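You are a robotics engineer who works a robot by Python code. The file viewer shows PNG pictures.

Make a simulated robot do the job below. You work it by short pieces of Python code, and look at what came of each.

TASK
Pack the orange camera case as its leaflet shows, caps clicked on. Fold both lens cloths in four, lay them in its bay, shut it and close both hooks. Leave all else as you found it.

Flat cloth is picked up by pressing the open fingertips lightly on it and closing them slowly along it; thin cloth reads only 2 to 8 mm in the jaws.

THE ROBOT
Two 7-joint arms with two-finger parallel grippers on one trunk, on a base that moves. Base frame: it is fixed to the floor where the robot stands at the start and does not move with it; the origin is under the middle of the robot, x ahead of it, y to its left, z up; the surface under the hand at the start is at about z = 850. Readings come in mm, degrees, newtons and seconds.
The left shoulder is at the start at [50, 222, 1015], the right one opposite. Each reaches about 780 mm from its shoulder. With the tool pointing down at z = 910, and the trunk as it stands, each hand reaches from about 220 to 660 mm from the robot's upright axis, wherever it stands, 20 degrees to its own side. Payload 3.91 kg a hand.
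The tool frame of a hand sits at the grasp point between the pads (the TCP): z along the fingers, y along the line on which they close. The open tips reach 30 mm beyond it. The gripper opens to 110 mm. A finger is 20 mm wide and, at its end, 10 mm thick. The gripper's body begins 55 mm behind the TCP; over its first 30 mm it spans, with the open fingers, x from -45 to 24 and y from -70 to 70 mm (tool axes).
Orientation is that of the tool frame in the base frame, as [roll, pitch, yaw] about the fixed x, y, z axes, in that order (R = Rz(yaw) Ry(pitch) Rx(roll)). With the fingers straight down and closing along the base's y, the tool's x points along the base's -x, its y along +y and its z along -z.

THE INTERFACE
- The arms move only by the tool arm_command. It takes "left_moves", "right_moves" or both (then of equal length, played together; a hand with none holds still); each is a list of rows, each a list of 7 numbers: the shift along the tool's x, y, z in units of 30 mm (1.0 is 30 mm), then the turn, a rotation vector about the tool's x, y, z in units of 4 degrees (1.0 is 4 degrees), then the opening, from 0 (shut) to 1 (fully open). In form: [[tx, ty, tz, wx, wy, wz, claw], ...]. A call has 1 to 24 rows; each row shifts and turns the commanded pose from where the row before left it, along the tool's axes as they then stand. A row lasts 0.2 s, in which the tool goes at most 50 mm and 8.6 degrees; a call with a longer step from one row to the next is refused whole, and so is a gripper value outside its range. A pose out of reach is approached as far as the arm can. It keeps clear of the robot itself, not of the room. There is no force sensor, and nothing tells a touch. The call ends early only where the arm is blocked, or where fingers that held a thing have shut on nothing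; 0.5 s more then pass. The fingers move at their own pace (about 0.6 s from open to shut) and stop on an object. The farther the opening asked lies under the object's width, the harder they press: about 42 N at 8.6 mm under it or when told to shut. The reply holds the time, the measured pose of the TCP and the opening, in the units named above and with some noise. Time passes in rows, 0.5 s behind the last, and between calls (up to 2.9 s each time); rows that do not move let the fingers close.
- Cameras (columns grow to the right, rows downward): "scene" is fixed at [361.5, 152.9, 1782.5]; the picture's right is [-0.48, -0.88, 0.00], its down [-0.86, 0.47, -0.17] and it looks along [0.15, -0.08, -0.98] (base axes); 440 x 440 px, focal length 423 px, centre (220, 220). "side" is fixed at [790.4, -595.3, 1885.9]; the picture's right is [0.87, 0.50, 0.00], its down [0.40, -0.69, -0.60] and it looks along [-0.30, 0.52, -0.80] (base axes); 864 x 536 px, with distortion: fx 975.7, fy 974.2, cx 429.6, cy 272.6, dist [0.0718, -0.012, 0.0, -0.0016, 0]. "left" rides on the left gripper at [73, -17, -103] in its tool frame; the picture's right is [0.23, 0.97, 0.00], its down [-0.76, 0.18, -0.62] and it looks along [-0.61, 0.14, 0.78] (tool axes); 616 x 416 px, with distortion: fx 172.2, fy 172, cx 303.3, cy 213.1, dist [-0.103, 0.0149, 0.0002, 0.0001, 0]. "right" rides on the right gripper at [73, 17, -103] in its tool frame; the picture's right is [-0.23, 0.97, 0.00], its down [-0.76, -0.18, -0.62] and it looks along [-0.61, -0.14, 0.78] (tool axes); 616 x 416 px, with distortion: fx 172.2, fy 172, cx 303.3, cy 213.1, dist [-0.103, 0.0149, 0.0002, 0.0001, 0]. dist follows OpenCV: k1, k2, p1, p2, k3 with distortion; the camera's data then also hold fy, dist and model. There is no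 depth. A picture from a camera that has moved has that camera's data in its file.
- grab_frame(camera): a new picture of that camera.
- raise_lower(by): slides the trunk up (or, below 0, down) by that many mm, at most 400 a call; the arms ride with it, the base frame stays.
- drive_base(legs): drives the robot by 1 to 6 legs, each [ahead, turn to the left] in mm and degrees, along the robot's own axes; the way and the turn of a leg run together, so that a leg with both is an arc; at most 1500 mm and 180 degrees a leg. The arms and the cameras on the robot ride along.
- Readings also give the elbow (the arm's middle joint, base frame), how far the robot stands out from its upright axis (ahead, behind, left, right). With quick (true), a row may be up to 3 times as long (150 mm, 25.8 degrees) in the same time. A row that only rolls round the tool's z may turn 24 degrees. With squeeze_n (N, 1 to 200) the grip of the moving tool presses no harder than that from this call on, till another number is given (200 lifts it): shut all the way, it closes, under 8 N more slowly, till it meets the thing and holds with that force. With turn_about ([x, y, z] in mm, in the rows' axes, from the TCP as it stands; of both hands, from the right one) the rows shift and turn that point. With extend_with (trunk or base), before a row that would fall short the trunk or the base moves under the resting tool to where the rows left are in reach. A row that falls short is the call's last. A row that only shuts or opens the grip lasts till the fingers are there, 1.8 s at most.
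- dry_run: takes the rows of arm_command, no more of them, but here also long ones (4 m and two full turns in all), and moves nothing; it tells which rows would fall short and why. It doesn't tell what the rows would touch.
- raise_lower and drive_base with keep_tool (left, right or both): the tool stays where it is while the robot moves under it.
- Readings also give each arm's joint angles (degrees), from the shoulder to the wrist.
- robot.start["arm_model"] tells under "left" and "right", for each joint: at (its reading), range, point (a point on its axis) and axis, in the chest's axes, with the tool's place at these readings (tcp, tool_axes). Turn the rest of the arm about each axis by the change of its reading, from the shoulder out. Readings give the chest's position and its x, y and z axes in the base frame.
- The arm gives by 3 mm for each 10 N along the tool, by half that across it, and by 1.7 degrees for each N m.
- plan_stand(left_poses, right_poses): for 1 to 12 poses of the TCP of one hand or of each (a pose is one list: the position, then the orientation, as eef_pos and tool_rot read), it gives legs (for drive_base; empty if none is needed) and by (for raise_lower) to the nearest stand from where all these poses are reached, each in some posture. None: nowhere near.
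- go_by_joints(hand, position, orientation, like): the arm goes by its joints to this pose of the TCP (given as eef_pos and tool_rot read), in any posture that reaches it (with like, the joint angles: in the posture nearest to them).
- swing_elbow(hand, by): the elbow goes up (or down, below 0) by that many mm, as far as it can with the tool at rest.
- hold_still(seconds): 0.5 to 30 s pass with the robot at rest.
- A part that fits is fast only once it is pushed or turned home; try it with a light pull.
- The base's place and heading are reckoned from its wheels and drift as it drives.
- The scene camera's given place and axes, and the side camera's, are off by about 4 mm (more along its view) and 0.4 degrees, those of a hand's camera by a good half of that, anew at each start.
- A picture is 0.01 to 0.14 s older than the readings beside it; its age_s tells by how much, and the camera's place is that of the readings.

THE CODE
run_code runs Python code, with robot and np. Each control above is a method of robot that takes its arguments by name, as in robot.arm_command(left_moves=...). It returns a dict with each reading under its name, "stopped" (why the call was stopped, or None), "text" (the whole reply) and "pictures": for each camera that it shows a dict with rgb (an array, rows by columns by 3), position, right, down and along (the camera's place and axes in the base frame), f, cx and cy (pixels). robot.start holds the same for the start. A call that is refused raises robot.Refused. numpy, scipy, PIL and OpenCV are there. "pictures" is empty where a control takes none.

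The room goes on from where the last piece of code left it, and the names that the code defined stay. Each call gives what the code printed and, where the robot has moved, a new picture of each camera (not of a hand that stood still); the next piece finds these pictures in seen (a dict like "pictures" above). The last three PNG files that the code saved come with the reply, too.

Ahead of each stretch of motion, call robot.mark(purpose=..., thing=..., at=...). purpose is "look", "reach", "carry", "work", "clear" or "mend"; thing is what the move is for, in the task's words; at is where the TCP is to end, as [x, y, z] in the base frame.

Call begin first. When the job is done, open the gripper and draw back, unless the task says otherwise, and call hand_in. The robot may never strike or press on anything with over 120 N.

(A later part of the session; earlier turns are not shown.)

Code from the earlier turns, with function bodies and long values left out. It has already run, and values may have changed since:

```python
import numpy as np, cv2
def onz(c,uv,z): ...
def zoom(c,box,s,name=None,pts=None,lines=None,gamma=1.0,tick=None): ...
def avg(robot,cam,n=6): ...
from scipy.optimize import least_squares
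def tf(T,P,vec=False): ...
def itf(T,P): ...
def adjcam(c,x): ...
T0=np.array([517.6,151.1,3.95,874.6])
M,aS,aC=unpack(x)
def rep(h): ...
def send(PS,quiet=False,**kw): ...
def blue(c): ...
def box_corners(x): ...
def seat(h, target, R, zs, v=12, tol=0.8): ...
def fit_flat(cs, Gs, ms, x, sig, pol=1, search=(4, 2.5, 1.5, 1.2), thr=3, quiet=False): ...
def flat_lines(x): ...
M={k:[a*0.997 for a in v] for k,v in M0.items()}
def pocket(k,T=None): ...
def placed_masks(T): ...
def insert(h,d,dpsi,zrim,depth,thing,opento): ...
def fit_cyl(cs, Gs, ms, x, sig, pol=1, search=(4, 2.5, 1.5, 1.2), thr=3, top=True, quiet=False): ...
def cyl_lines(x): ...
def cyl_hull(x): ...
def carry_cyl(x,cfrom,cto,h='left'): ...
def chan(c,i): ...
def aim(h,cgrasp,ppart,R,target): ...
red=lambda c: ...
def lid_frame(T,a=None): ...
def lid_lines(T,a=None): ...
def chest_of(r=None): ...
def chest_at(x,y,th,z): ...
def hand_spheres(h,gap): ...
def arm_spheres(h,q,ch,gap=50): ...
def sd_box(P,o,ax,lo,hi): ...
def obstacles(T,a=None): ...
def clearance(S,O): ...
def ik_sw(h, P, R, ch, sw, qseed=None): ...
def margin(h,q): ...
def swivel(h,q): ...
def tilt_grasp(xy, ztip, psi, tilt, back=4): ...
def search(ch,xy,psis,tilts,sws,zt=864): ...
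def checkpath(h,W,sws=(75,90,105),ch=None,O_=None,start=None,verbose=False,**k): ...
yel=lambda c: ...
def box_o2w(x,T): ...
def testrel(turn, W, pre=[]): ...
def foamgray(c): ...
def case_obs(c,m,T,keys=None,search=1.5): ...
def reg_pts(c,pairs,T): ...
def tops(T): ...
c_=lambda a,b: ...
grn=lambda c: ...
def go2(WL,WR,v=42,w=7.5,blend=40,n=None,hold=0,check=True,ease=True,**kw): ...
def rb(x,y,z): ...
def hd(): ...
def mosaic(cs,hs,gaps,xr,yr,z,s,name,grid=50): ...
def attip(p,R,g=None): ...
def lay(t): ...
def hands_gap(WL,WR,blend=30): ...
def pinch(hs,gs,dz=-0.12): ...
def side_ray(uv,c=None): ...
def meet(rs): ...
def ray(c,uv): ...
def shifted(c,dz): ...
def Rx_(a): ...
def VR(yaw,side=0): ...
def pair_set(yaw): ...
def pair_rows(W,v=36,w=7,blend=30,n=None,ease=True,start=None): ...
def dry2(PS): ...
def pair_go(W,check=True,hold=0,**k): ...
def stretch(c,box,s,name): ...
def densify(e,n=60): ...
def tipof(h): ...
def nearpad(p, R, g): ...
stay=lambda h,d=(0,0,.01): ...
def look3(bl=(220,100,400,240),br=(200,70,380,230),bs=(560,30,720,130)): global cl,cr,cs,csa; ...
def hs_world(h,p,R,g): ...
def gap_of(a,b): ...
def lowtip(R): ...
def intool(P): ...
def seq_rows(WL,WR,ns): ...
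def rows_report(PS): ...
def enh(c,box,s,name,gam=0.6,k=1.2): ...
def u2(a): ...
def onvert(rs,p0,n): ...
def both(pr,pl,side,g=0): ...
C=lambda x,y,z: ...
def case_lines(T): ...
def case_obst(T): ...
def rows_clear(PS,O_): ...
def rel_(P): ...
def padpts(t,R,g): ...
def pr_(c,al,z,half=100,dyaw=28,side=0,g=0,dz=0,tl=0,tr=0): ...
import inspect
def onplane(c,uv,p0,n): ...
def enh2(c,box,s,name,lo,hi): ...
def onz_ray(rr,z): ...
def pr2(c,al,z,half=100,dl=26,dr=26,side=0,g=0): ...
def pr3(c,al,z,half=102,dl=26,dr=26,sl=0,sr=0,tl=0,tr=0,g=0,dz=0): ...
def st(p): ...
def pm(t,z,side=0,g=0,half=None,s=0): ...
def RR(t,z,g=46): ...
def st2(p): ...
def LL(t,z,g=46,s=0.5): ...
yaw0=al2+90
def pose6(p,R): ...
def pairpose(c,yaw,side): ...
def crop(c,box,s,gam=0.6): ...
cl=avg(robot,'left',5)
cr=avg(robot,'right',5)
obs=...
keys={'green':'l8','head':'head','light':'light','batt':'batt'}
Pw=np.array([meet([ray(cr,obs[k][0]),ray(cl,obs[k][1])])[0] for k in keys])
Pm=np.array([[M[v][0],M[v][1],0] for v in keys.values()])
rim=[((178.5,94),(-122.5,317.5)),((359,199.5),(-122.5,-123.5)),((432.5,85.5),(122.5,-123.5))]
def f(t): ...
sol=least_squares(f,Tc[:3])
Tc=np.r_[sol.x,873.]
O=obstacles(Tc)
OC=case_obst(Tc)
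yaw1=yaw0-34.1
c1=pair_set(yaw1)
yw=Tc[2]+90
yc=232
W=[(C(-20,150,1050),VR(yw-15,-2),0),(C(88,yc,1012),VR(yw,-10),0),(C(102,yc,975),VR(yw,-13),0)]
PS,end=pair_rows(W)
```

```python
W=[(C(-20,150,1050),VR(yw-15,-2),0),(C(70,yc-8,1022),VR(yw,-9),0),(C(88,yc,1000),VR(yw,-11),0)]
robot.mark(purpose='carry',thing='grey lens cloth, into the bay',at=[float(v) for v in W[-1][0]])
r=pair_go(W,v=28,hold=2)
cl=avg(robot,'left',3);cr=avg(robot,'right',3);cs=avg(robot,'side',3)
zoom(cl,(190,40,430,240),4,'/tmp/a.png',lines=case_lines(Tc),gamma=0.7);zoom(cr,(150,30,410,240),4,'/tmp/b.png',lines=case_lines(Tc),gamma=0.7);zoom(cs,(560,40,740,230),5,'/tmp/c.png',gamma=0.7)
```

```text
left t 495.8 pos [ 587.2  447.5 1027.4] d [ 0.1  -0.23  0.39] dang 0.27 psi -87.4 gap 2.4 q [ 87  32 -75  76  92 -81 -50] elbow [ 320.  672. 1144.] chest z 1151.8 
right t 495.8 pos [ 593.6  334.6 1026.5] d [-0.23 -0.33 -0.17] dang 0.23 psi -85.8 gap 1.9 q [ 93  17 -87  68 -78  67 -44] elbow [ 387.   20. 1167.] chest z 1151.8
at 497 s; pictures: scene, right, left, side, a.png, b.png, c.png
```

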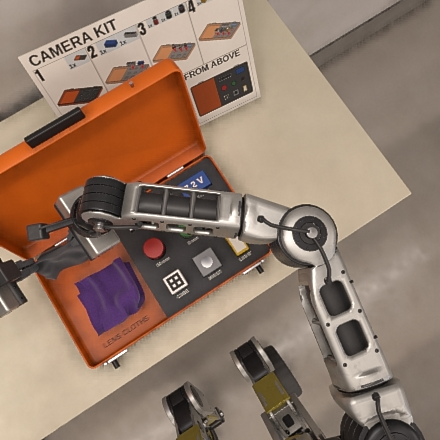

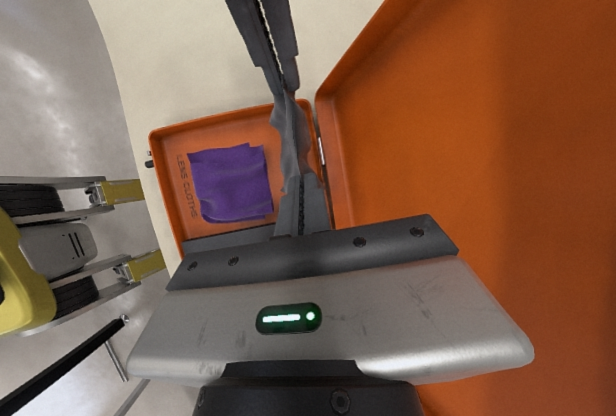

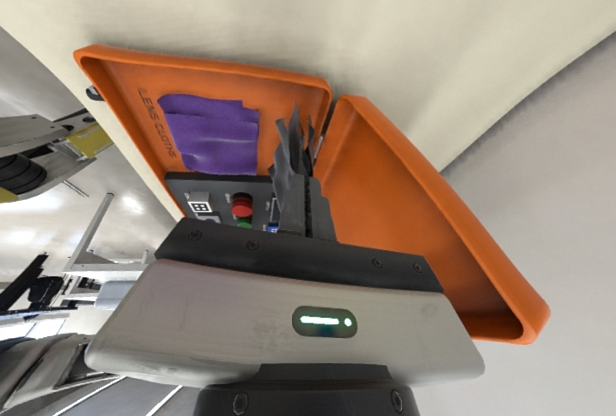

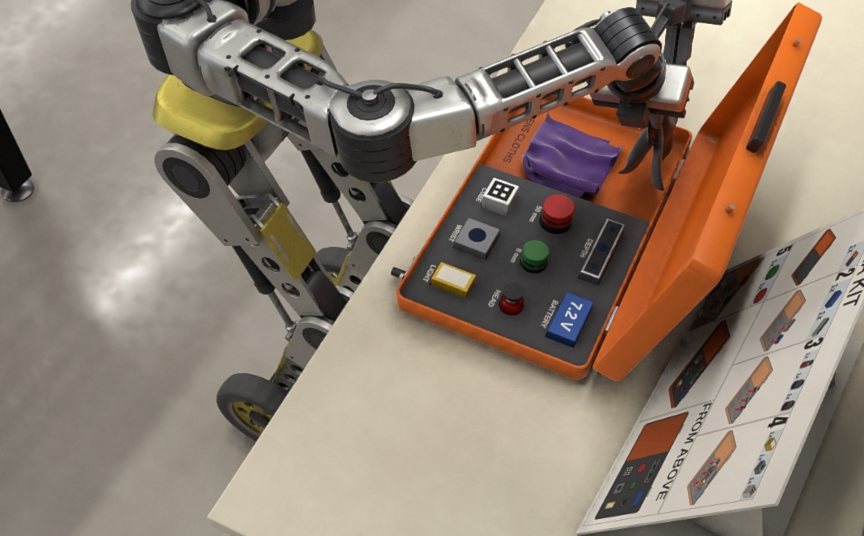

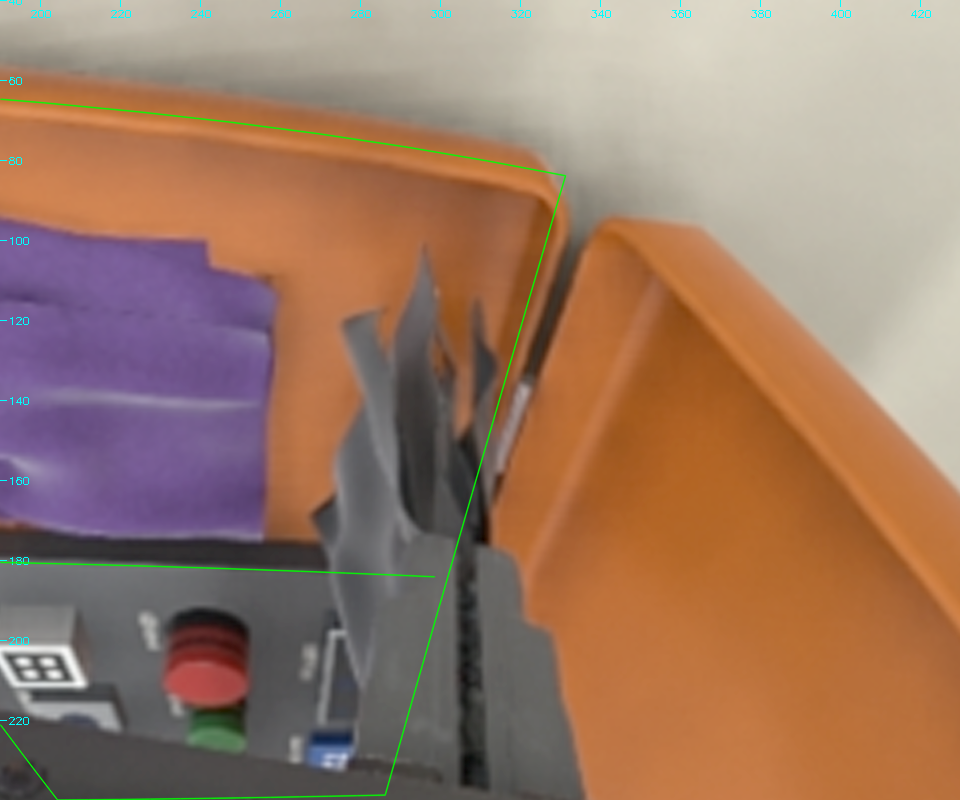

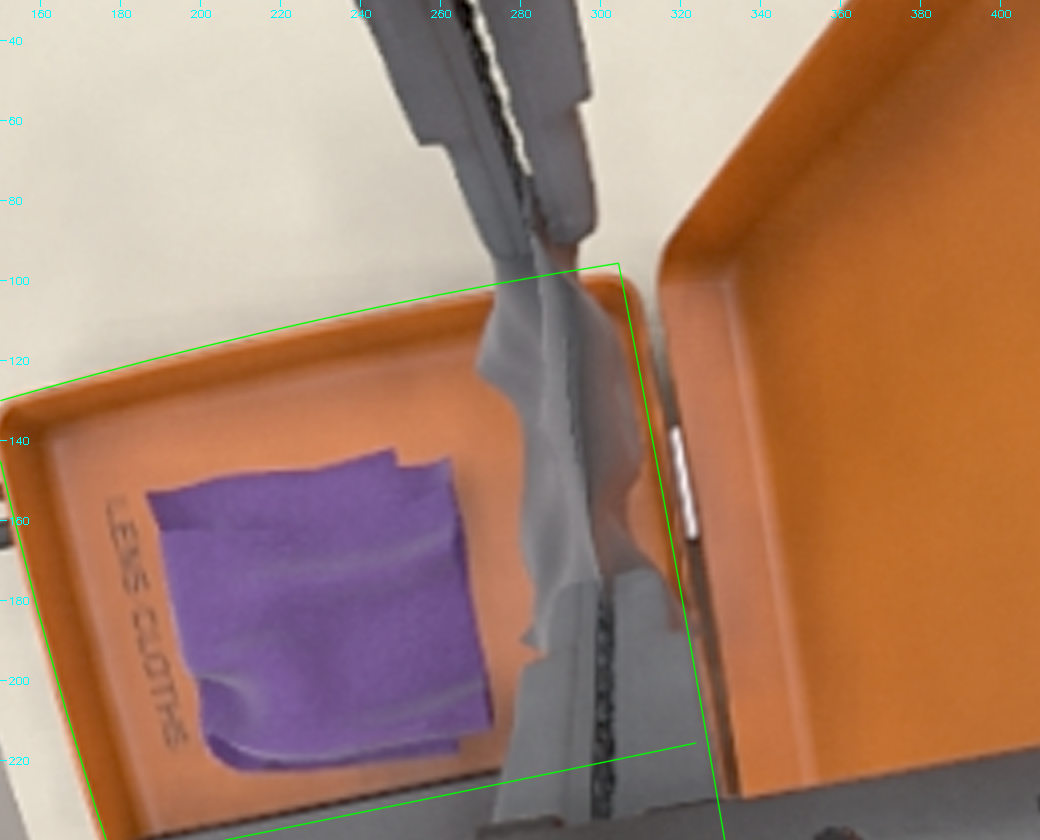

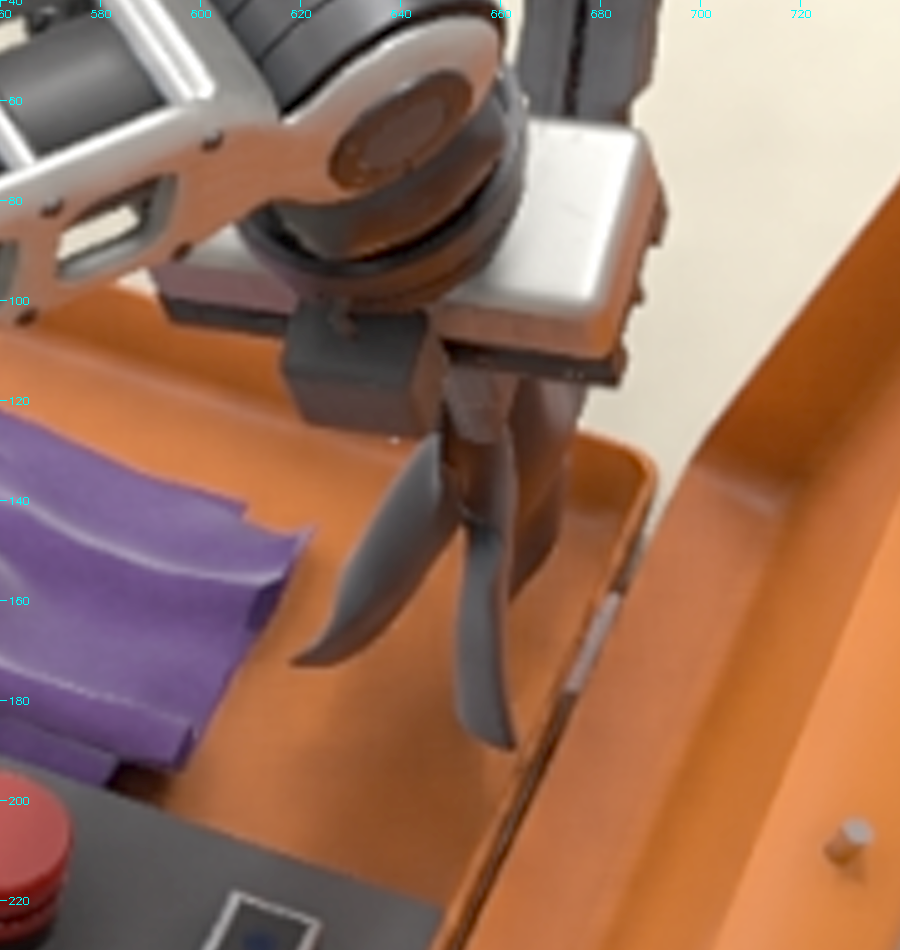

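```python
def cc(p): q=itf(Tc,np.array(p));return np.round([q[0],q[1],p[2]],0)
def sray(uv):
    # side camera ray expressed in the present odometry frame through the case frame
    c=adjcam(cs,aS);o,d=ray(c,uv);return tf(Tc,itf(T0,o)),tf(Tc,itf(T0,o+d*1000))-tf(Tc,itf(T0,o))
def sr_(uv): o,d=sray(uv);return o,d/np.linalg.norm(d)
print(T0)
for nm,rs in (('front crease corner',[sr_((619,172)),ray(cr,(281,191)),ray(cl,(269,168))]),('rear crease corner',[sr_((662,189)),ray(cr,(320,187))])):
    p,e=meet(rs);print(nm,cc(p),e)
for uv in [(275,121),(285,118),(296,101),(309,115)]: print(uv,cc(onz(cl,uv,898)))
print('purple',[cc(onz(cr,uv,860)).tolist() for uv in [(186,153),(248,142),(262,145),(273,211),(205,220)]])
print('rim',[cc(onz(cr,uv,884)).tolist() for uv in [(307,101),(150,134),(316,152),(325,200)]],[cc(onz(cl,uv,884)).tolist() for uv in [(329,92),(250,73)]])
```

```text
[517.6  151.1    3.95 874.6 ]
front crease corner [ 59. 187. 891.] [3.3, 2.1, 2.1]
rear crease corner [120. 180. 895.] [0.1, 0.1]
(275, 121) [ 65. 274. 898.]
(285, 118) [ 76. 279. 898.]
(296, 101) [ 86. 300. 898.]
(309, 115) [104. 286. 898.]
purple [[-82.0, 279.0, 860.0], [23.0, 274.0, 860.0], [44.0, 265.0, 860.0], [39.0, 154.0, 860.0], [-80.0, 163.0, 860.0]]
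rim [[126.0, 311.0, 884.0], [-120.0, 313.0, 884.0], [125.0, 233.0, 884.0], [125.0, 158.0, 884.0]] [[124.0, 310.0, 884.0], [36.0, 317.0, 884.0]]
at 497 s; pictures: none, as the robot has not moved
```

```python
yc=227
W1=[(C(-20,yc,1020),VR(yw,-3),0),(C(-160,yc,1012),VR(yw,4),0),(C(-170,yc,972),VR(yw,6),0),(C(-60,yc,969),VR(yw,6),0),(C(-5,yc,962),VR(yw,3),0)]
W2=[(C(42,yc,925),VR(yw,-5),0),(C(80,yc,870),VR(yw,-14),0)]
PS,end=pair_rows(W1+W2,v=26,blend=25);print(len(PS['left']),dry2(PS)[:300])
for O_ in (O,OC): print([(h,min(c),c[-1]) for h,c in rows_clear(PS,O_)])
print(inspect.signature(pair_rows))
```

```text
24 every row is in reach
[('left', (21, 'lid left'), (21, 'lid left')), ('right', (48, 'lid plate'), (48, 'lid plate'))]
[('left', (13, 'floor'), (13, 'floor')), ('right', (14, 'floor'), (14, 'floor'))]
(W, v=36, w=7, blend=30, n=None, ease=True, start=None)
at 497 s; pictures: scene, side
```

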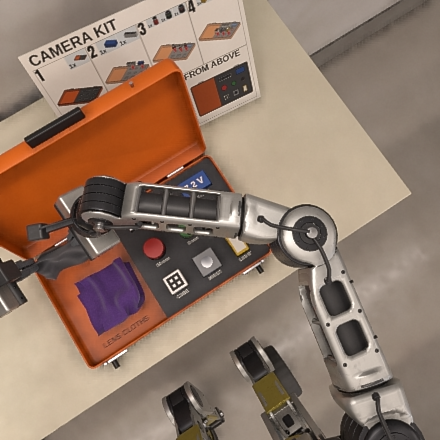

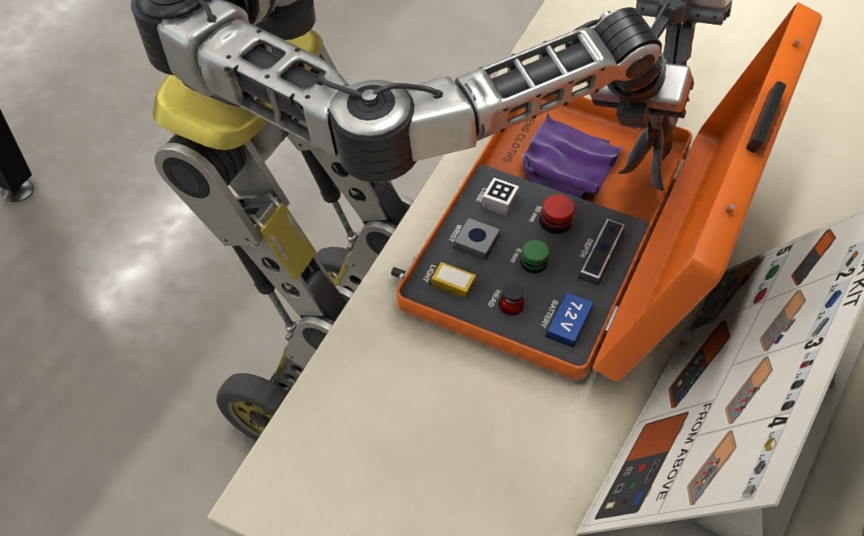

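```python
W1=[(C(-20,yc,1020),VR(yw,-3),0),(C(-168,yc,1012),VR(yw,4),0),(C(-180,yc,971),VR(yw,6),0),(C(-60,yc,968),VR(yw,6),0),(C(-8,yc,958),VR(yw,3),0)]
robot.mark(purpose='carry',thing='grey lens cloth, into the bay',at=[float(v) for v in W1[-1][0]])
r=pair_go(W1,v=24,blend=22)
cl=avg(robot,'left',3);cr=avg(robot,'right',3);cs=avg(robot,'side',3)
zoom(cl,(170,40,410,240),4,'/tmp/a.png',gamma=0.7);zoom(cr,(150,30,410,240),4,'/tmp/b.png',gamma=0.7);zoom(cs,(480,40,680,230),5,'/tmp/c.png',gamma=0.7)
```

```text
left t 501.6 pos [498.1 436.6 985.1] d [-0.2  -0.29 -0.25] dang 0.25 psi -87.3 gap 2.4 q [ 82  39 -77  92  99 -85 -38] elbow [ 299.  700. 1123.] chest z 1151.9 
right t 501.6 pos [504.2 324.1 985.1] d [-0.76  0.01 -0.08] dang 0.25 psi -85.7 gap 1.9 q [ 89  24 -89  85 -73  68 -32] elbow [ 378.  -17. 1148.] chest z 1151.9
at 502 s; pictures: scene, right, left, side, a.png, b.png, c.png
```

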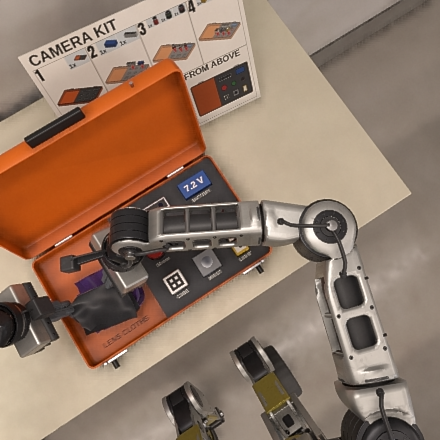

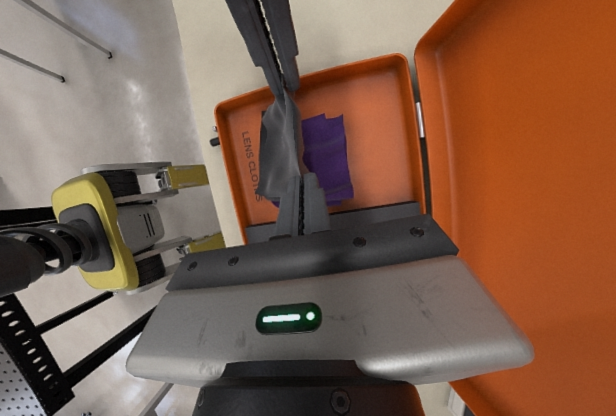

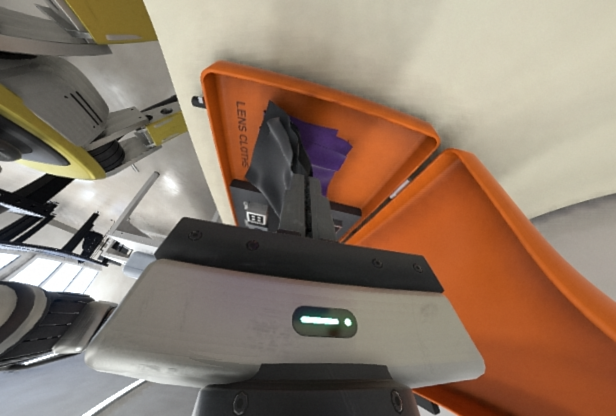

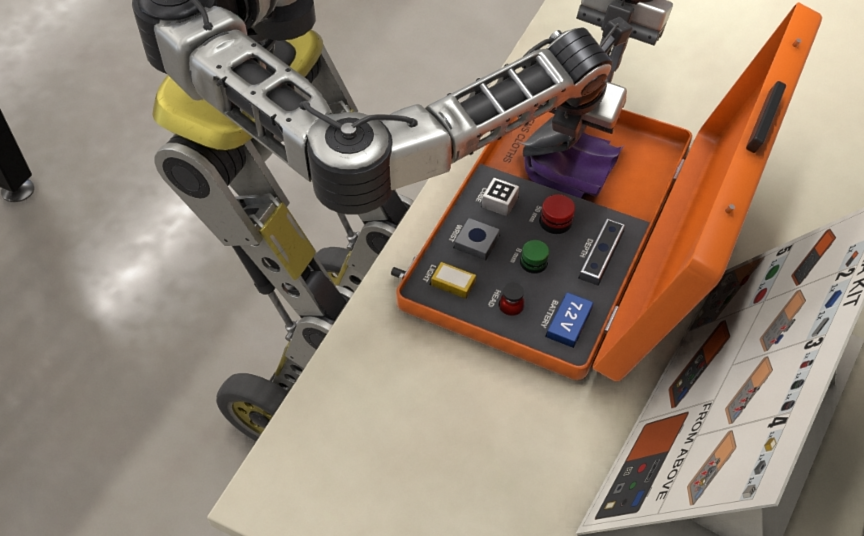

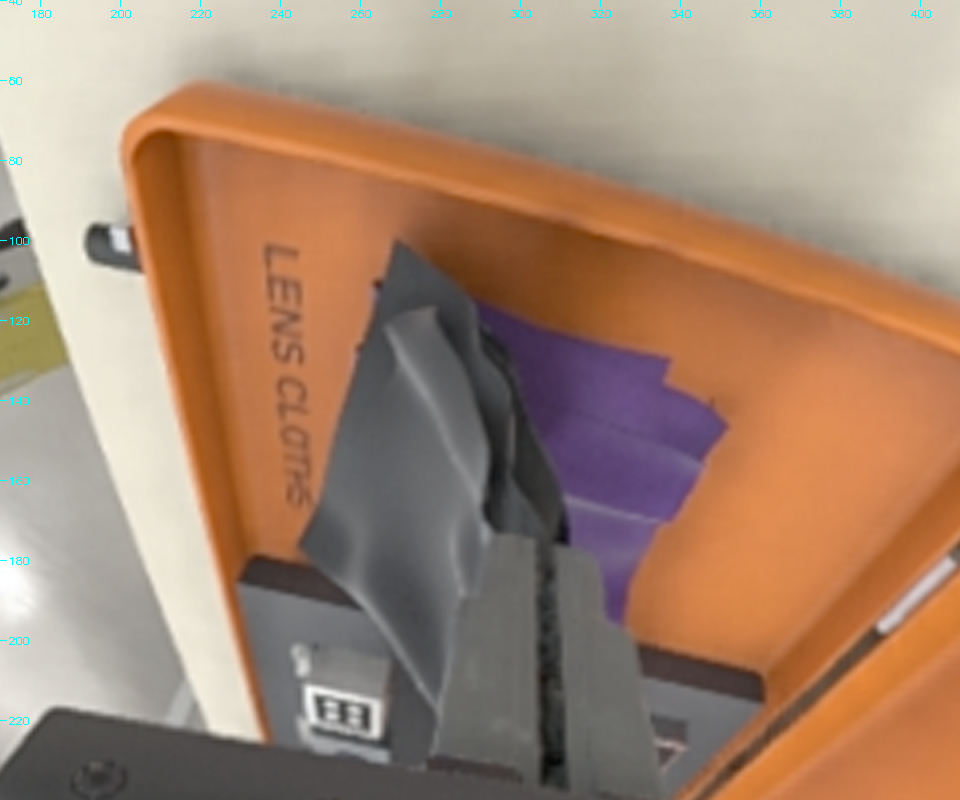

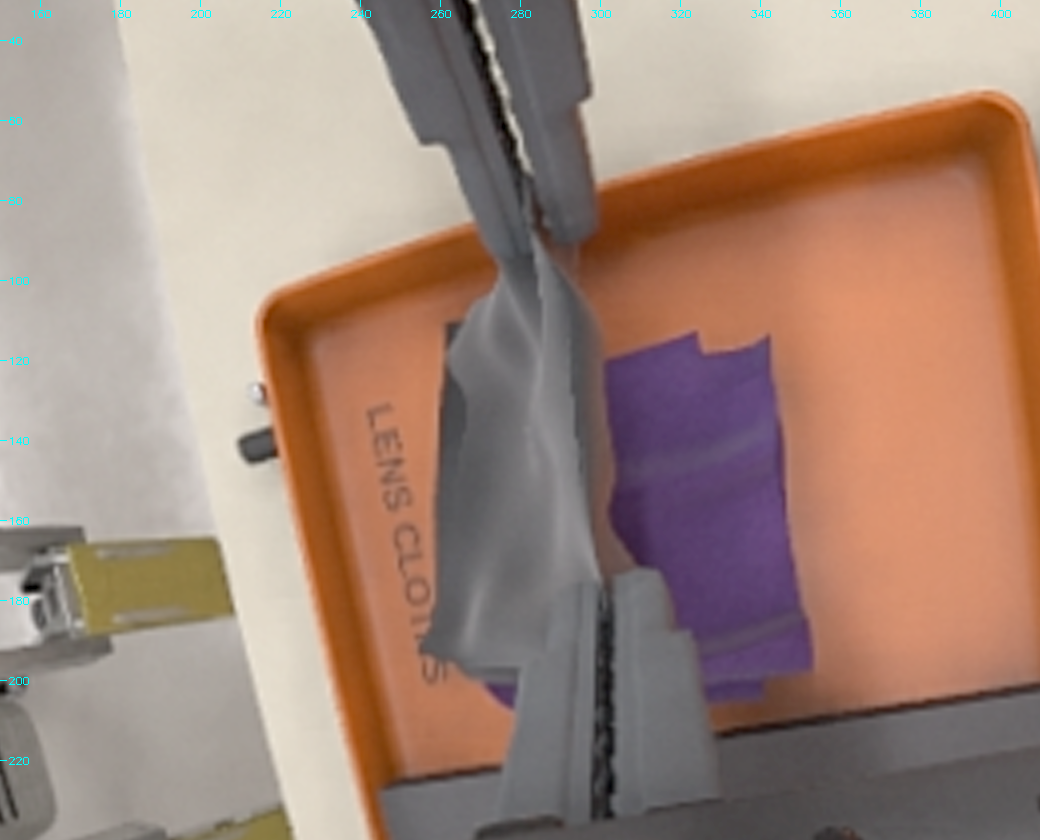

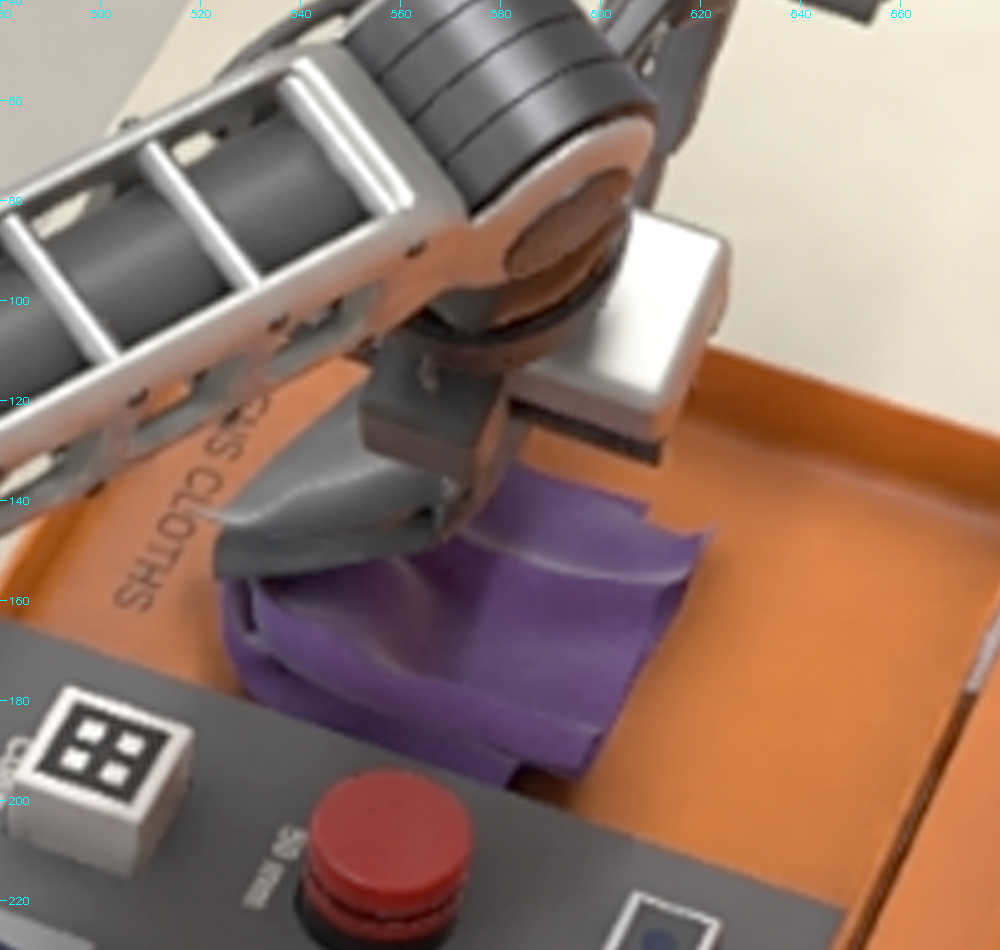

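```python
W2=[(C(30,yc,943),VR(yw,-2),0),(C(62,yc,905),VR(yw,-9),0),(C(81,yc,869),VR(yw,-14),0)]
PS,end=pair_rows(W2,v=14,blend=20)
for O_ in (O,OC): print([(h,min(c),c[-1]) for h,c in rows_clear(PS,O_)])
robot.mark(purpose='carry',thing='grey lens cloth, into the bay',at=[float(v) for v in W2[-1][0]])
r=pair_go(W2,v=14,blend=20)
cl=avg(robot,'left',3);cr=avg(robot,'right',3);cs=avg(robot,'side',3)
zoom(cl,(130,90,410,250),4,'/tmp/a.png',gamma=0.7);zoom(cr,(100,30,400,250),4,'/tmp/b.png',gamma=0.7);zoom(cs,(500,60,700,230),5,'/tmp/c.png',gamma=0.7)
```

```text
[('left', (19, 'lid left'), (19, 'lid left')), ('right', (47, 'lid plate'), (47, 'lid plate'))]
[('left', (12, 'floor'), (12, 'floor')), ('right', (13, 'floor'), (13, 'floor'))]
left t 504.7 pos [578.  441.7 895.2] d [-1.04 -0.49 -0.53] dang 0.21 psi -87.6 gap 2.4 q [ 74  35 -80  81  82 -64 -50] elbow [ 305.  681. 1083.] chest z 1152.0 
right t 504.7 pos [585.6 329.1 897.2] d [-0.19 -0.29  1.84] dang 0.23 psi -85.7 gap 2.2 q [ 81  19 -93  72 -88  51 -44] elbow [ 381.    8. 1104.] chest z 1152.0
at 505 s; pictures: scene, right, left, side, a.png, b.png, c.png
```

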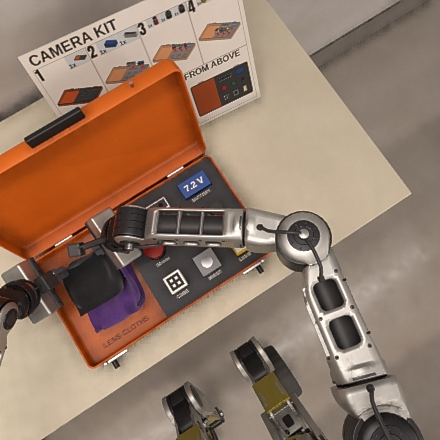

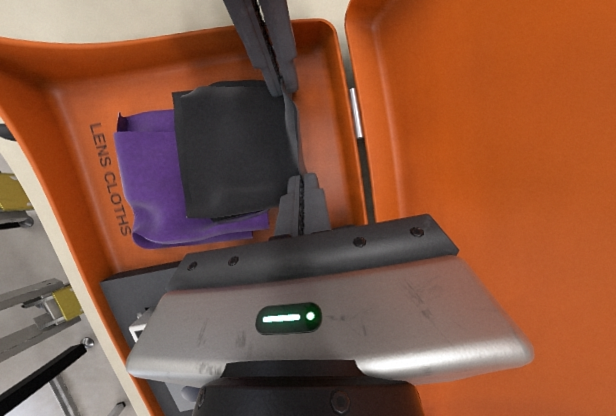

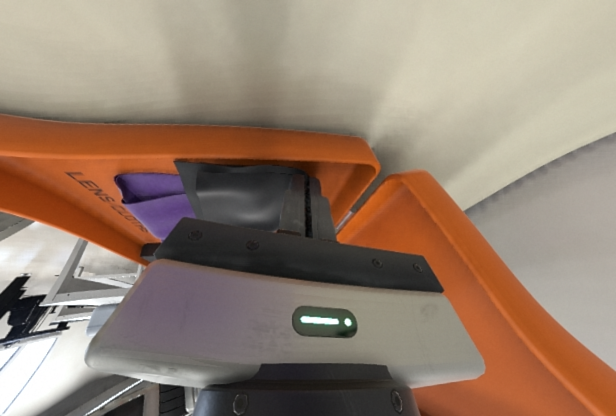

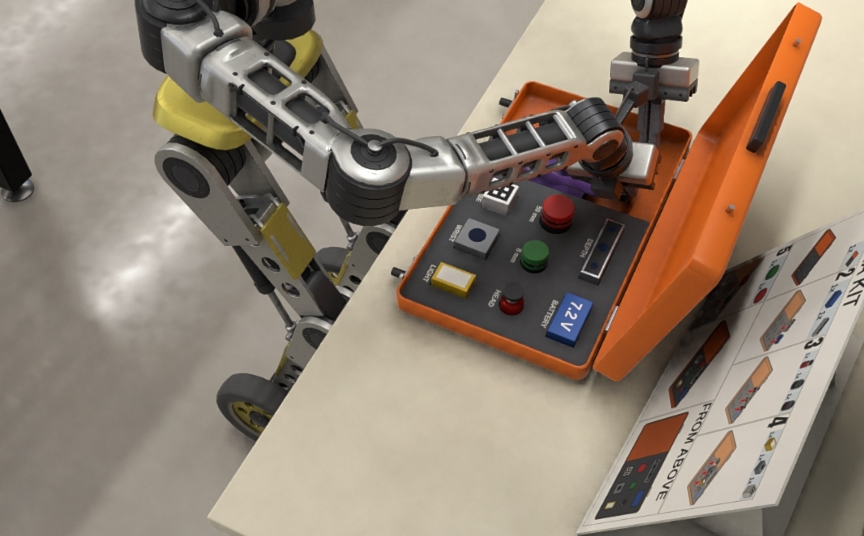

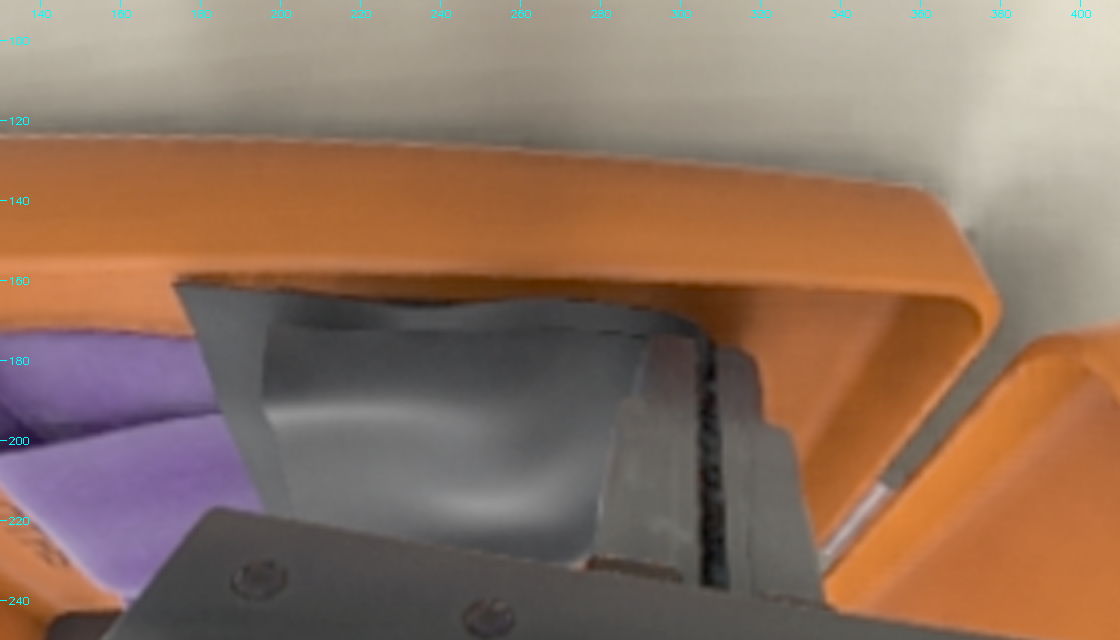

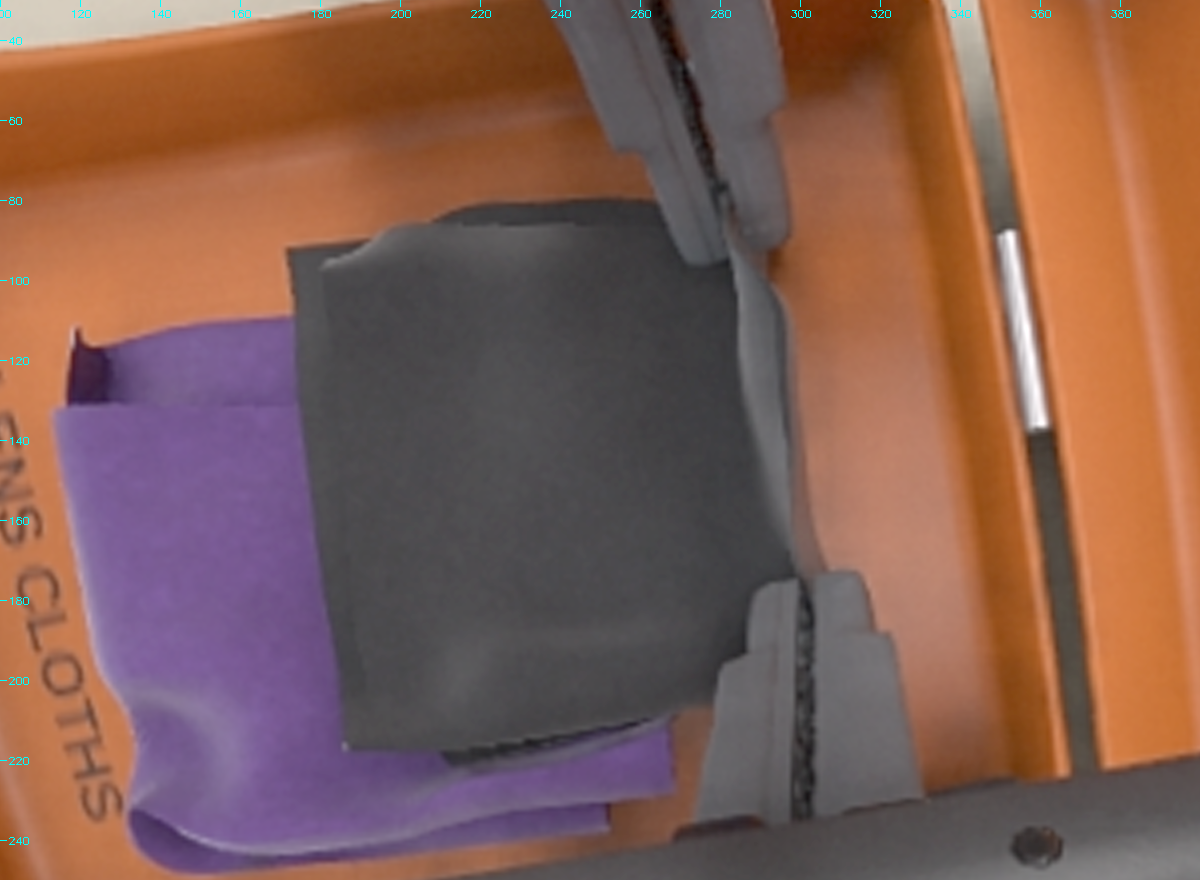

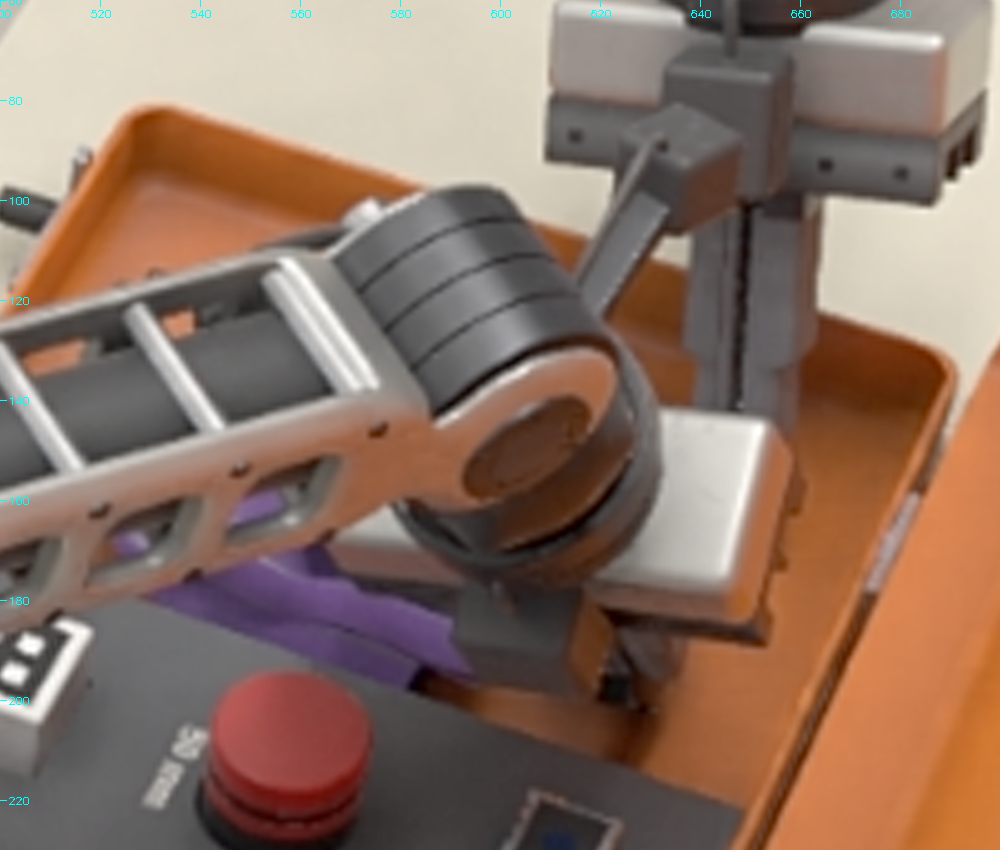

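```python
robot.mark(purpose='clear',thing='grey lens cloth, let go in the bay',at=[float(v) for v in C(70,yc,990)])
def pp(c,side,g):
    d=pairpose(c,yw,side);return (d['left'][0],d['left'][1],g),(d['right'][0],d['right'][1],g)
Ws=[pp(C(81,yc,870),-14,14),pp(C(83,yc,873),-14,26),pp(C(91,yc,888),-15,28),pp(C(95,yc,912),-15,28),pp(C(60,yc,990),-8,30)]
PS=seq_rows([w[0] for w in Ws],[w[1] for w in Ws],[2,1,2,2,3]);print(dry2(PS)[:200])
cl_=[(h,min(c)) for O_ in (O,OC) for h,c in rows_clear(PS,O_)];print(cl_)
if min(c[1][0] for c in cl_)>=10:
    r=send(PS)
    cl=avg(robot,'left',3);cr=avg(robot,'right',3);cs=avg(robot,'side',3)
    zoom(cl,(170,40,410,240),4,'/tmp/a.png',gamma=0.7);zoom(cr,(130,50,370,250),4,'/tmp/b.png',gamma=0.7);zoom(cs,(500,60,700,230),5,'/tmp/c.png',gamma=0.7)
```

```text
every row is in reach
[('left', (17, 'lid left')), ('right', (45, 'lid plate')), ('left', (10, 'back')), ('right', (11, 'back'))]
left t 512.8 pos [ 560.3  440.6 1017. ] d [-0.61 -0.4  -0.22] dang 0.18 psi -87.5 gap 28.9 q [ 86  35 -76  82  93 -82 -45] elbow [ 313.  683. 1139.] chest z 1150.7 
right t 512.8 pos [ 567.   327.7 1017.2] d [-0.62 -0.5   0.28] dang 0.27 psi -85.9 gap 29.7 q [ 93  21 -88  76 -77  66 -40] elbow [ 383.    1. 1165.] chest z 1150.7
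at 513 s; pictures: scene, right, left, side, a.png, b.png, c.png
```

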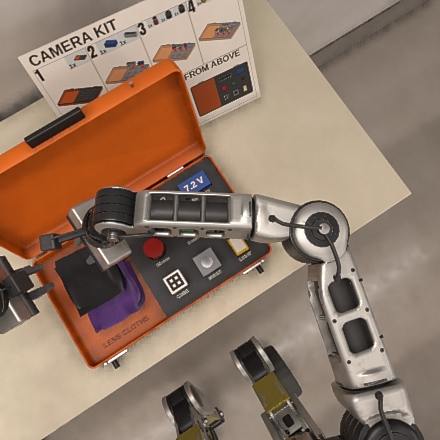

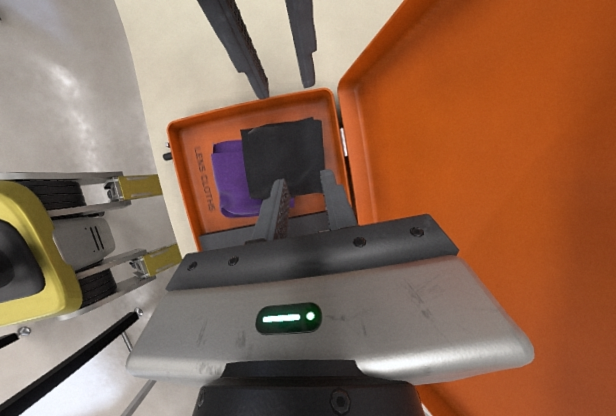

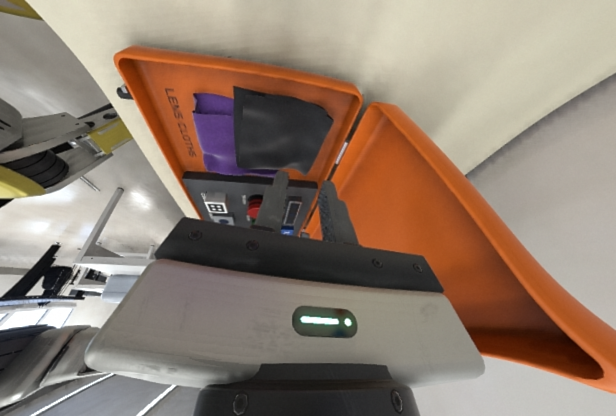

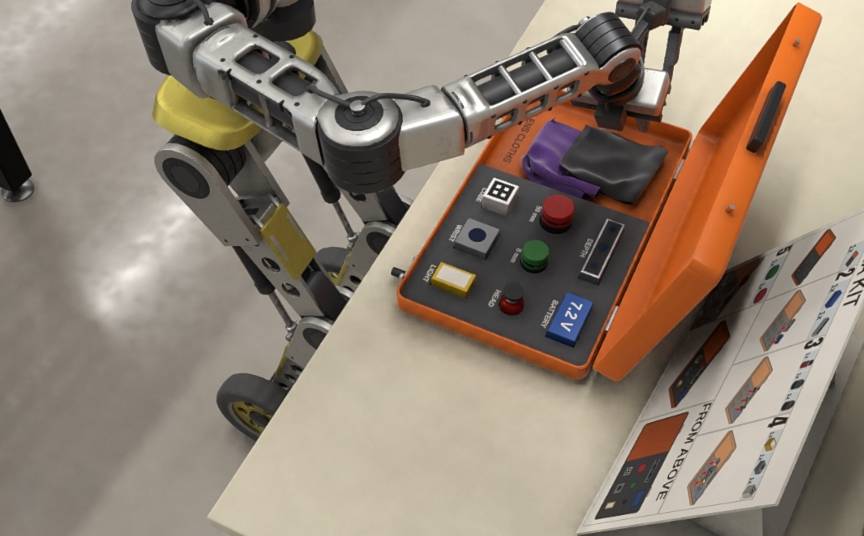

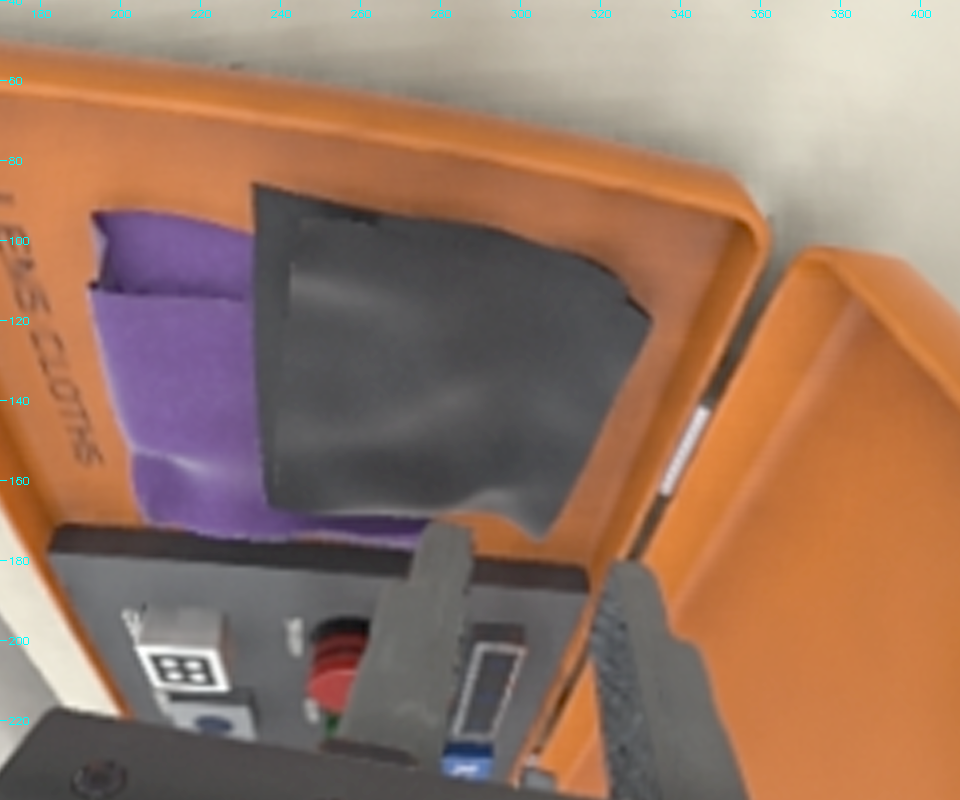

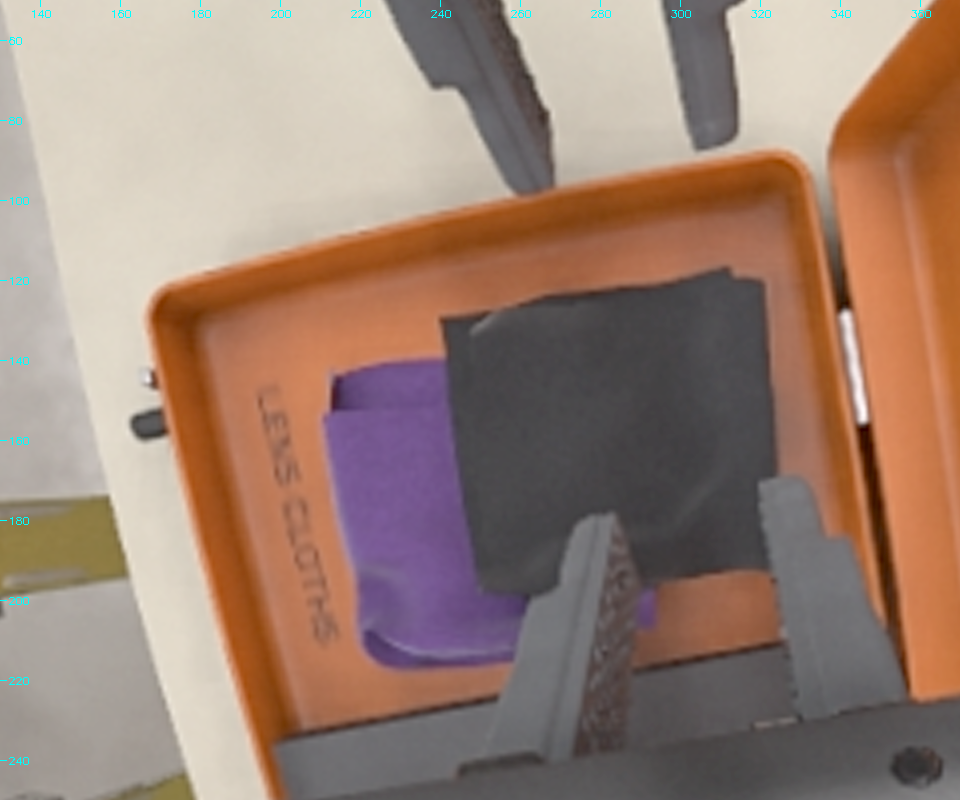

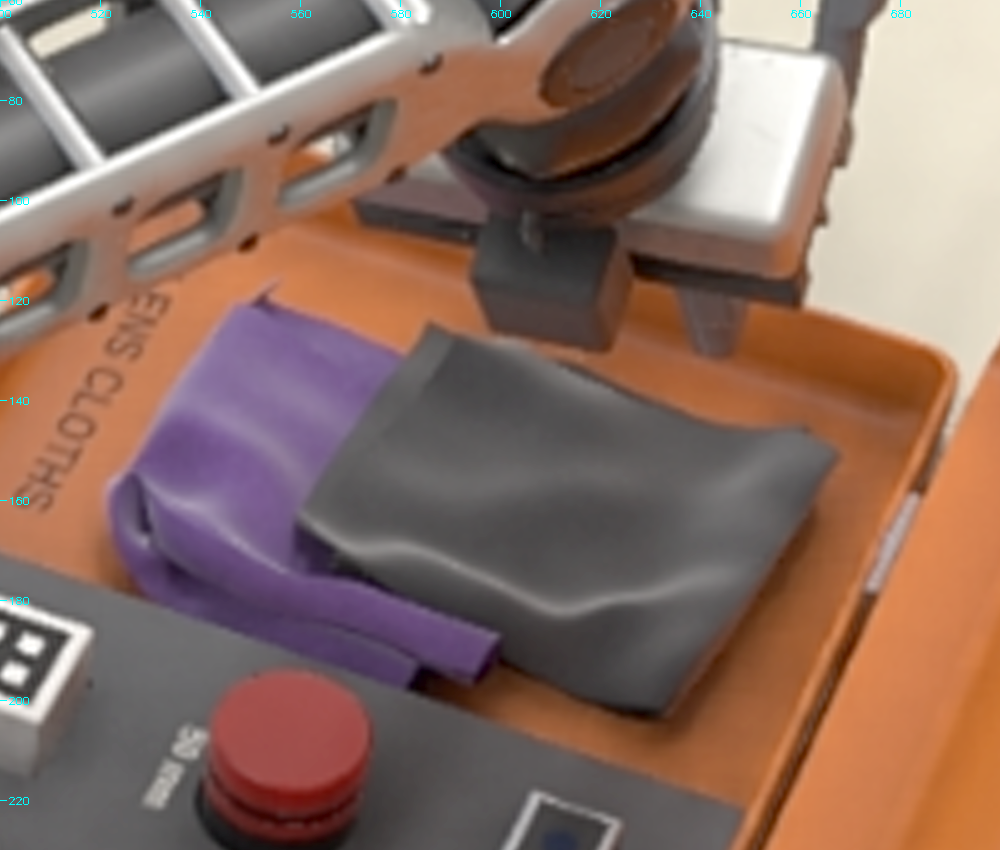

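```python
cs=avg(robot,'side',8);sc=avg(robot,'scene',8);csa=adjcam(cs,aS);sca=adjcam(sc,aC)
def fx(us,uc):
    p,e=meet([ray(csa,us),ray(sca,uc)]);q=itf(T0,p);return q,e
def lidc(q,a=16.5):
    d=np.array([q[0]-127.5,q[2]-11.5]);e1=np.array([np.sin(np.radians(a)),np.cos(np.radians(a))]);e2=np.array([e1[1],-e1[0]]);return np.round([d@e1,d@e2,q[1]],1)
for nm,us,uc in (('A',(768,81.5),(27,142)),('B',(755.5,137),(80,109.5)),('C',(775.5,85),(24,138)),('D',(762.5,141),(77.5,106.5)),('E',(746,147.5),(84.5,116.5))):
    q,e=fx(us,uc);print(nm,np.round(q,1),e,lidc(q))
zoom(cs,(660,130,720,200),14,'/tmp/a.png',gamma=0.7)
zoom(cs,(690,0,830,290),4,'/tmp/b.png',gamma=0.8)
zoom(sc,(0,55,220,270),5,'/tmp/c.png',gamma=0.8)
```

```text
A [204.2 139.  280.7] [4.1, 4.1] [279.9  -3.  139. ]
B [210.7  45.4 280.2] [0.1, 0.1] [281.3   3.5  45.4]
C [213.1 139.9 278.7] [4.6, 4.6] [280.5   6.2 139.9]
D [218.9  46.2 277.2] [0.1, 0.1] [280.7  12.2  46.2]
E [205.9  45.8 262.5] [0.5, 0.5] [262.9   3.9  45.8]
at 513 s; pictures: a.png, b.png, c.png
```

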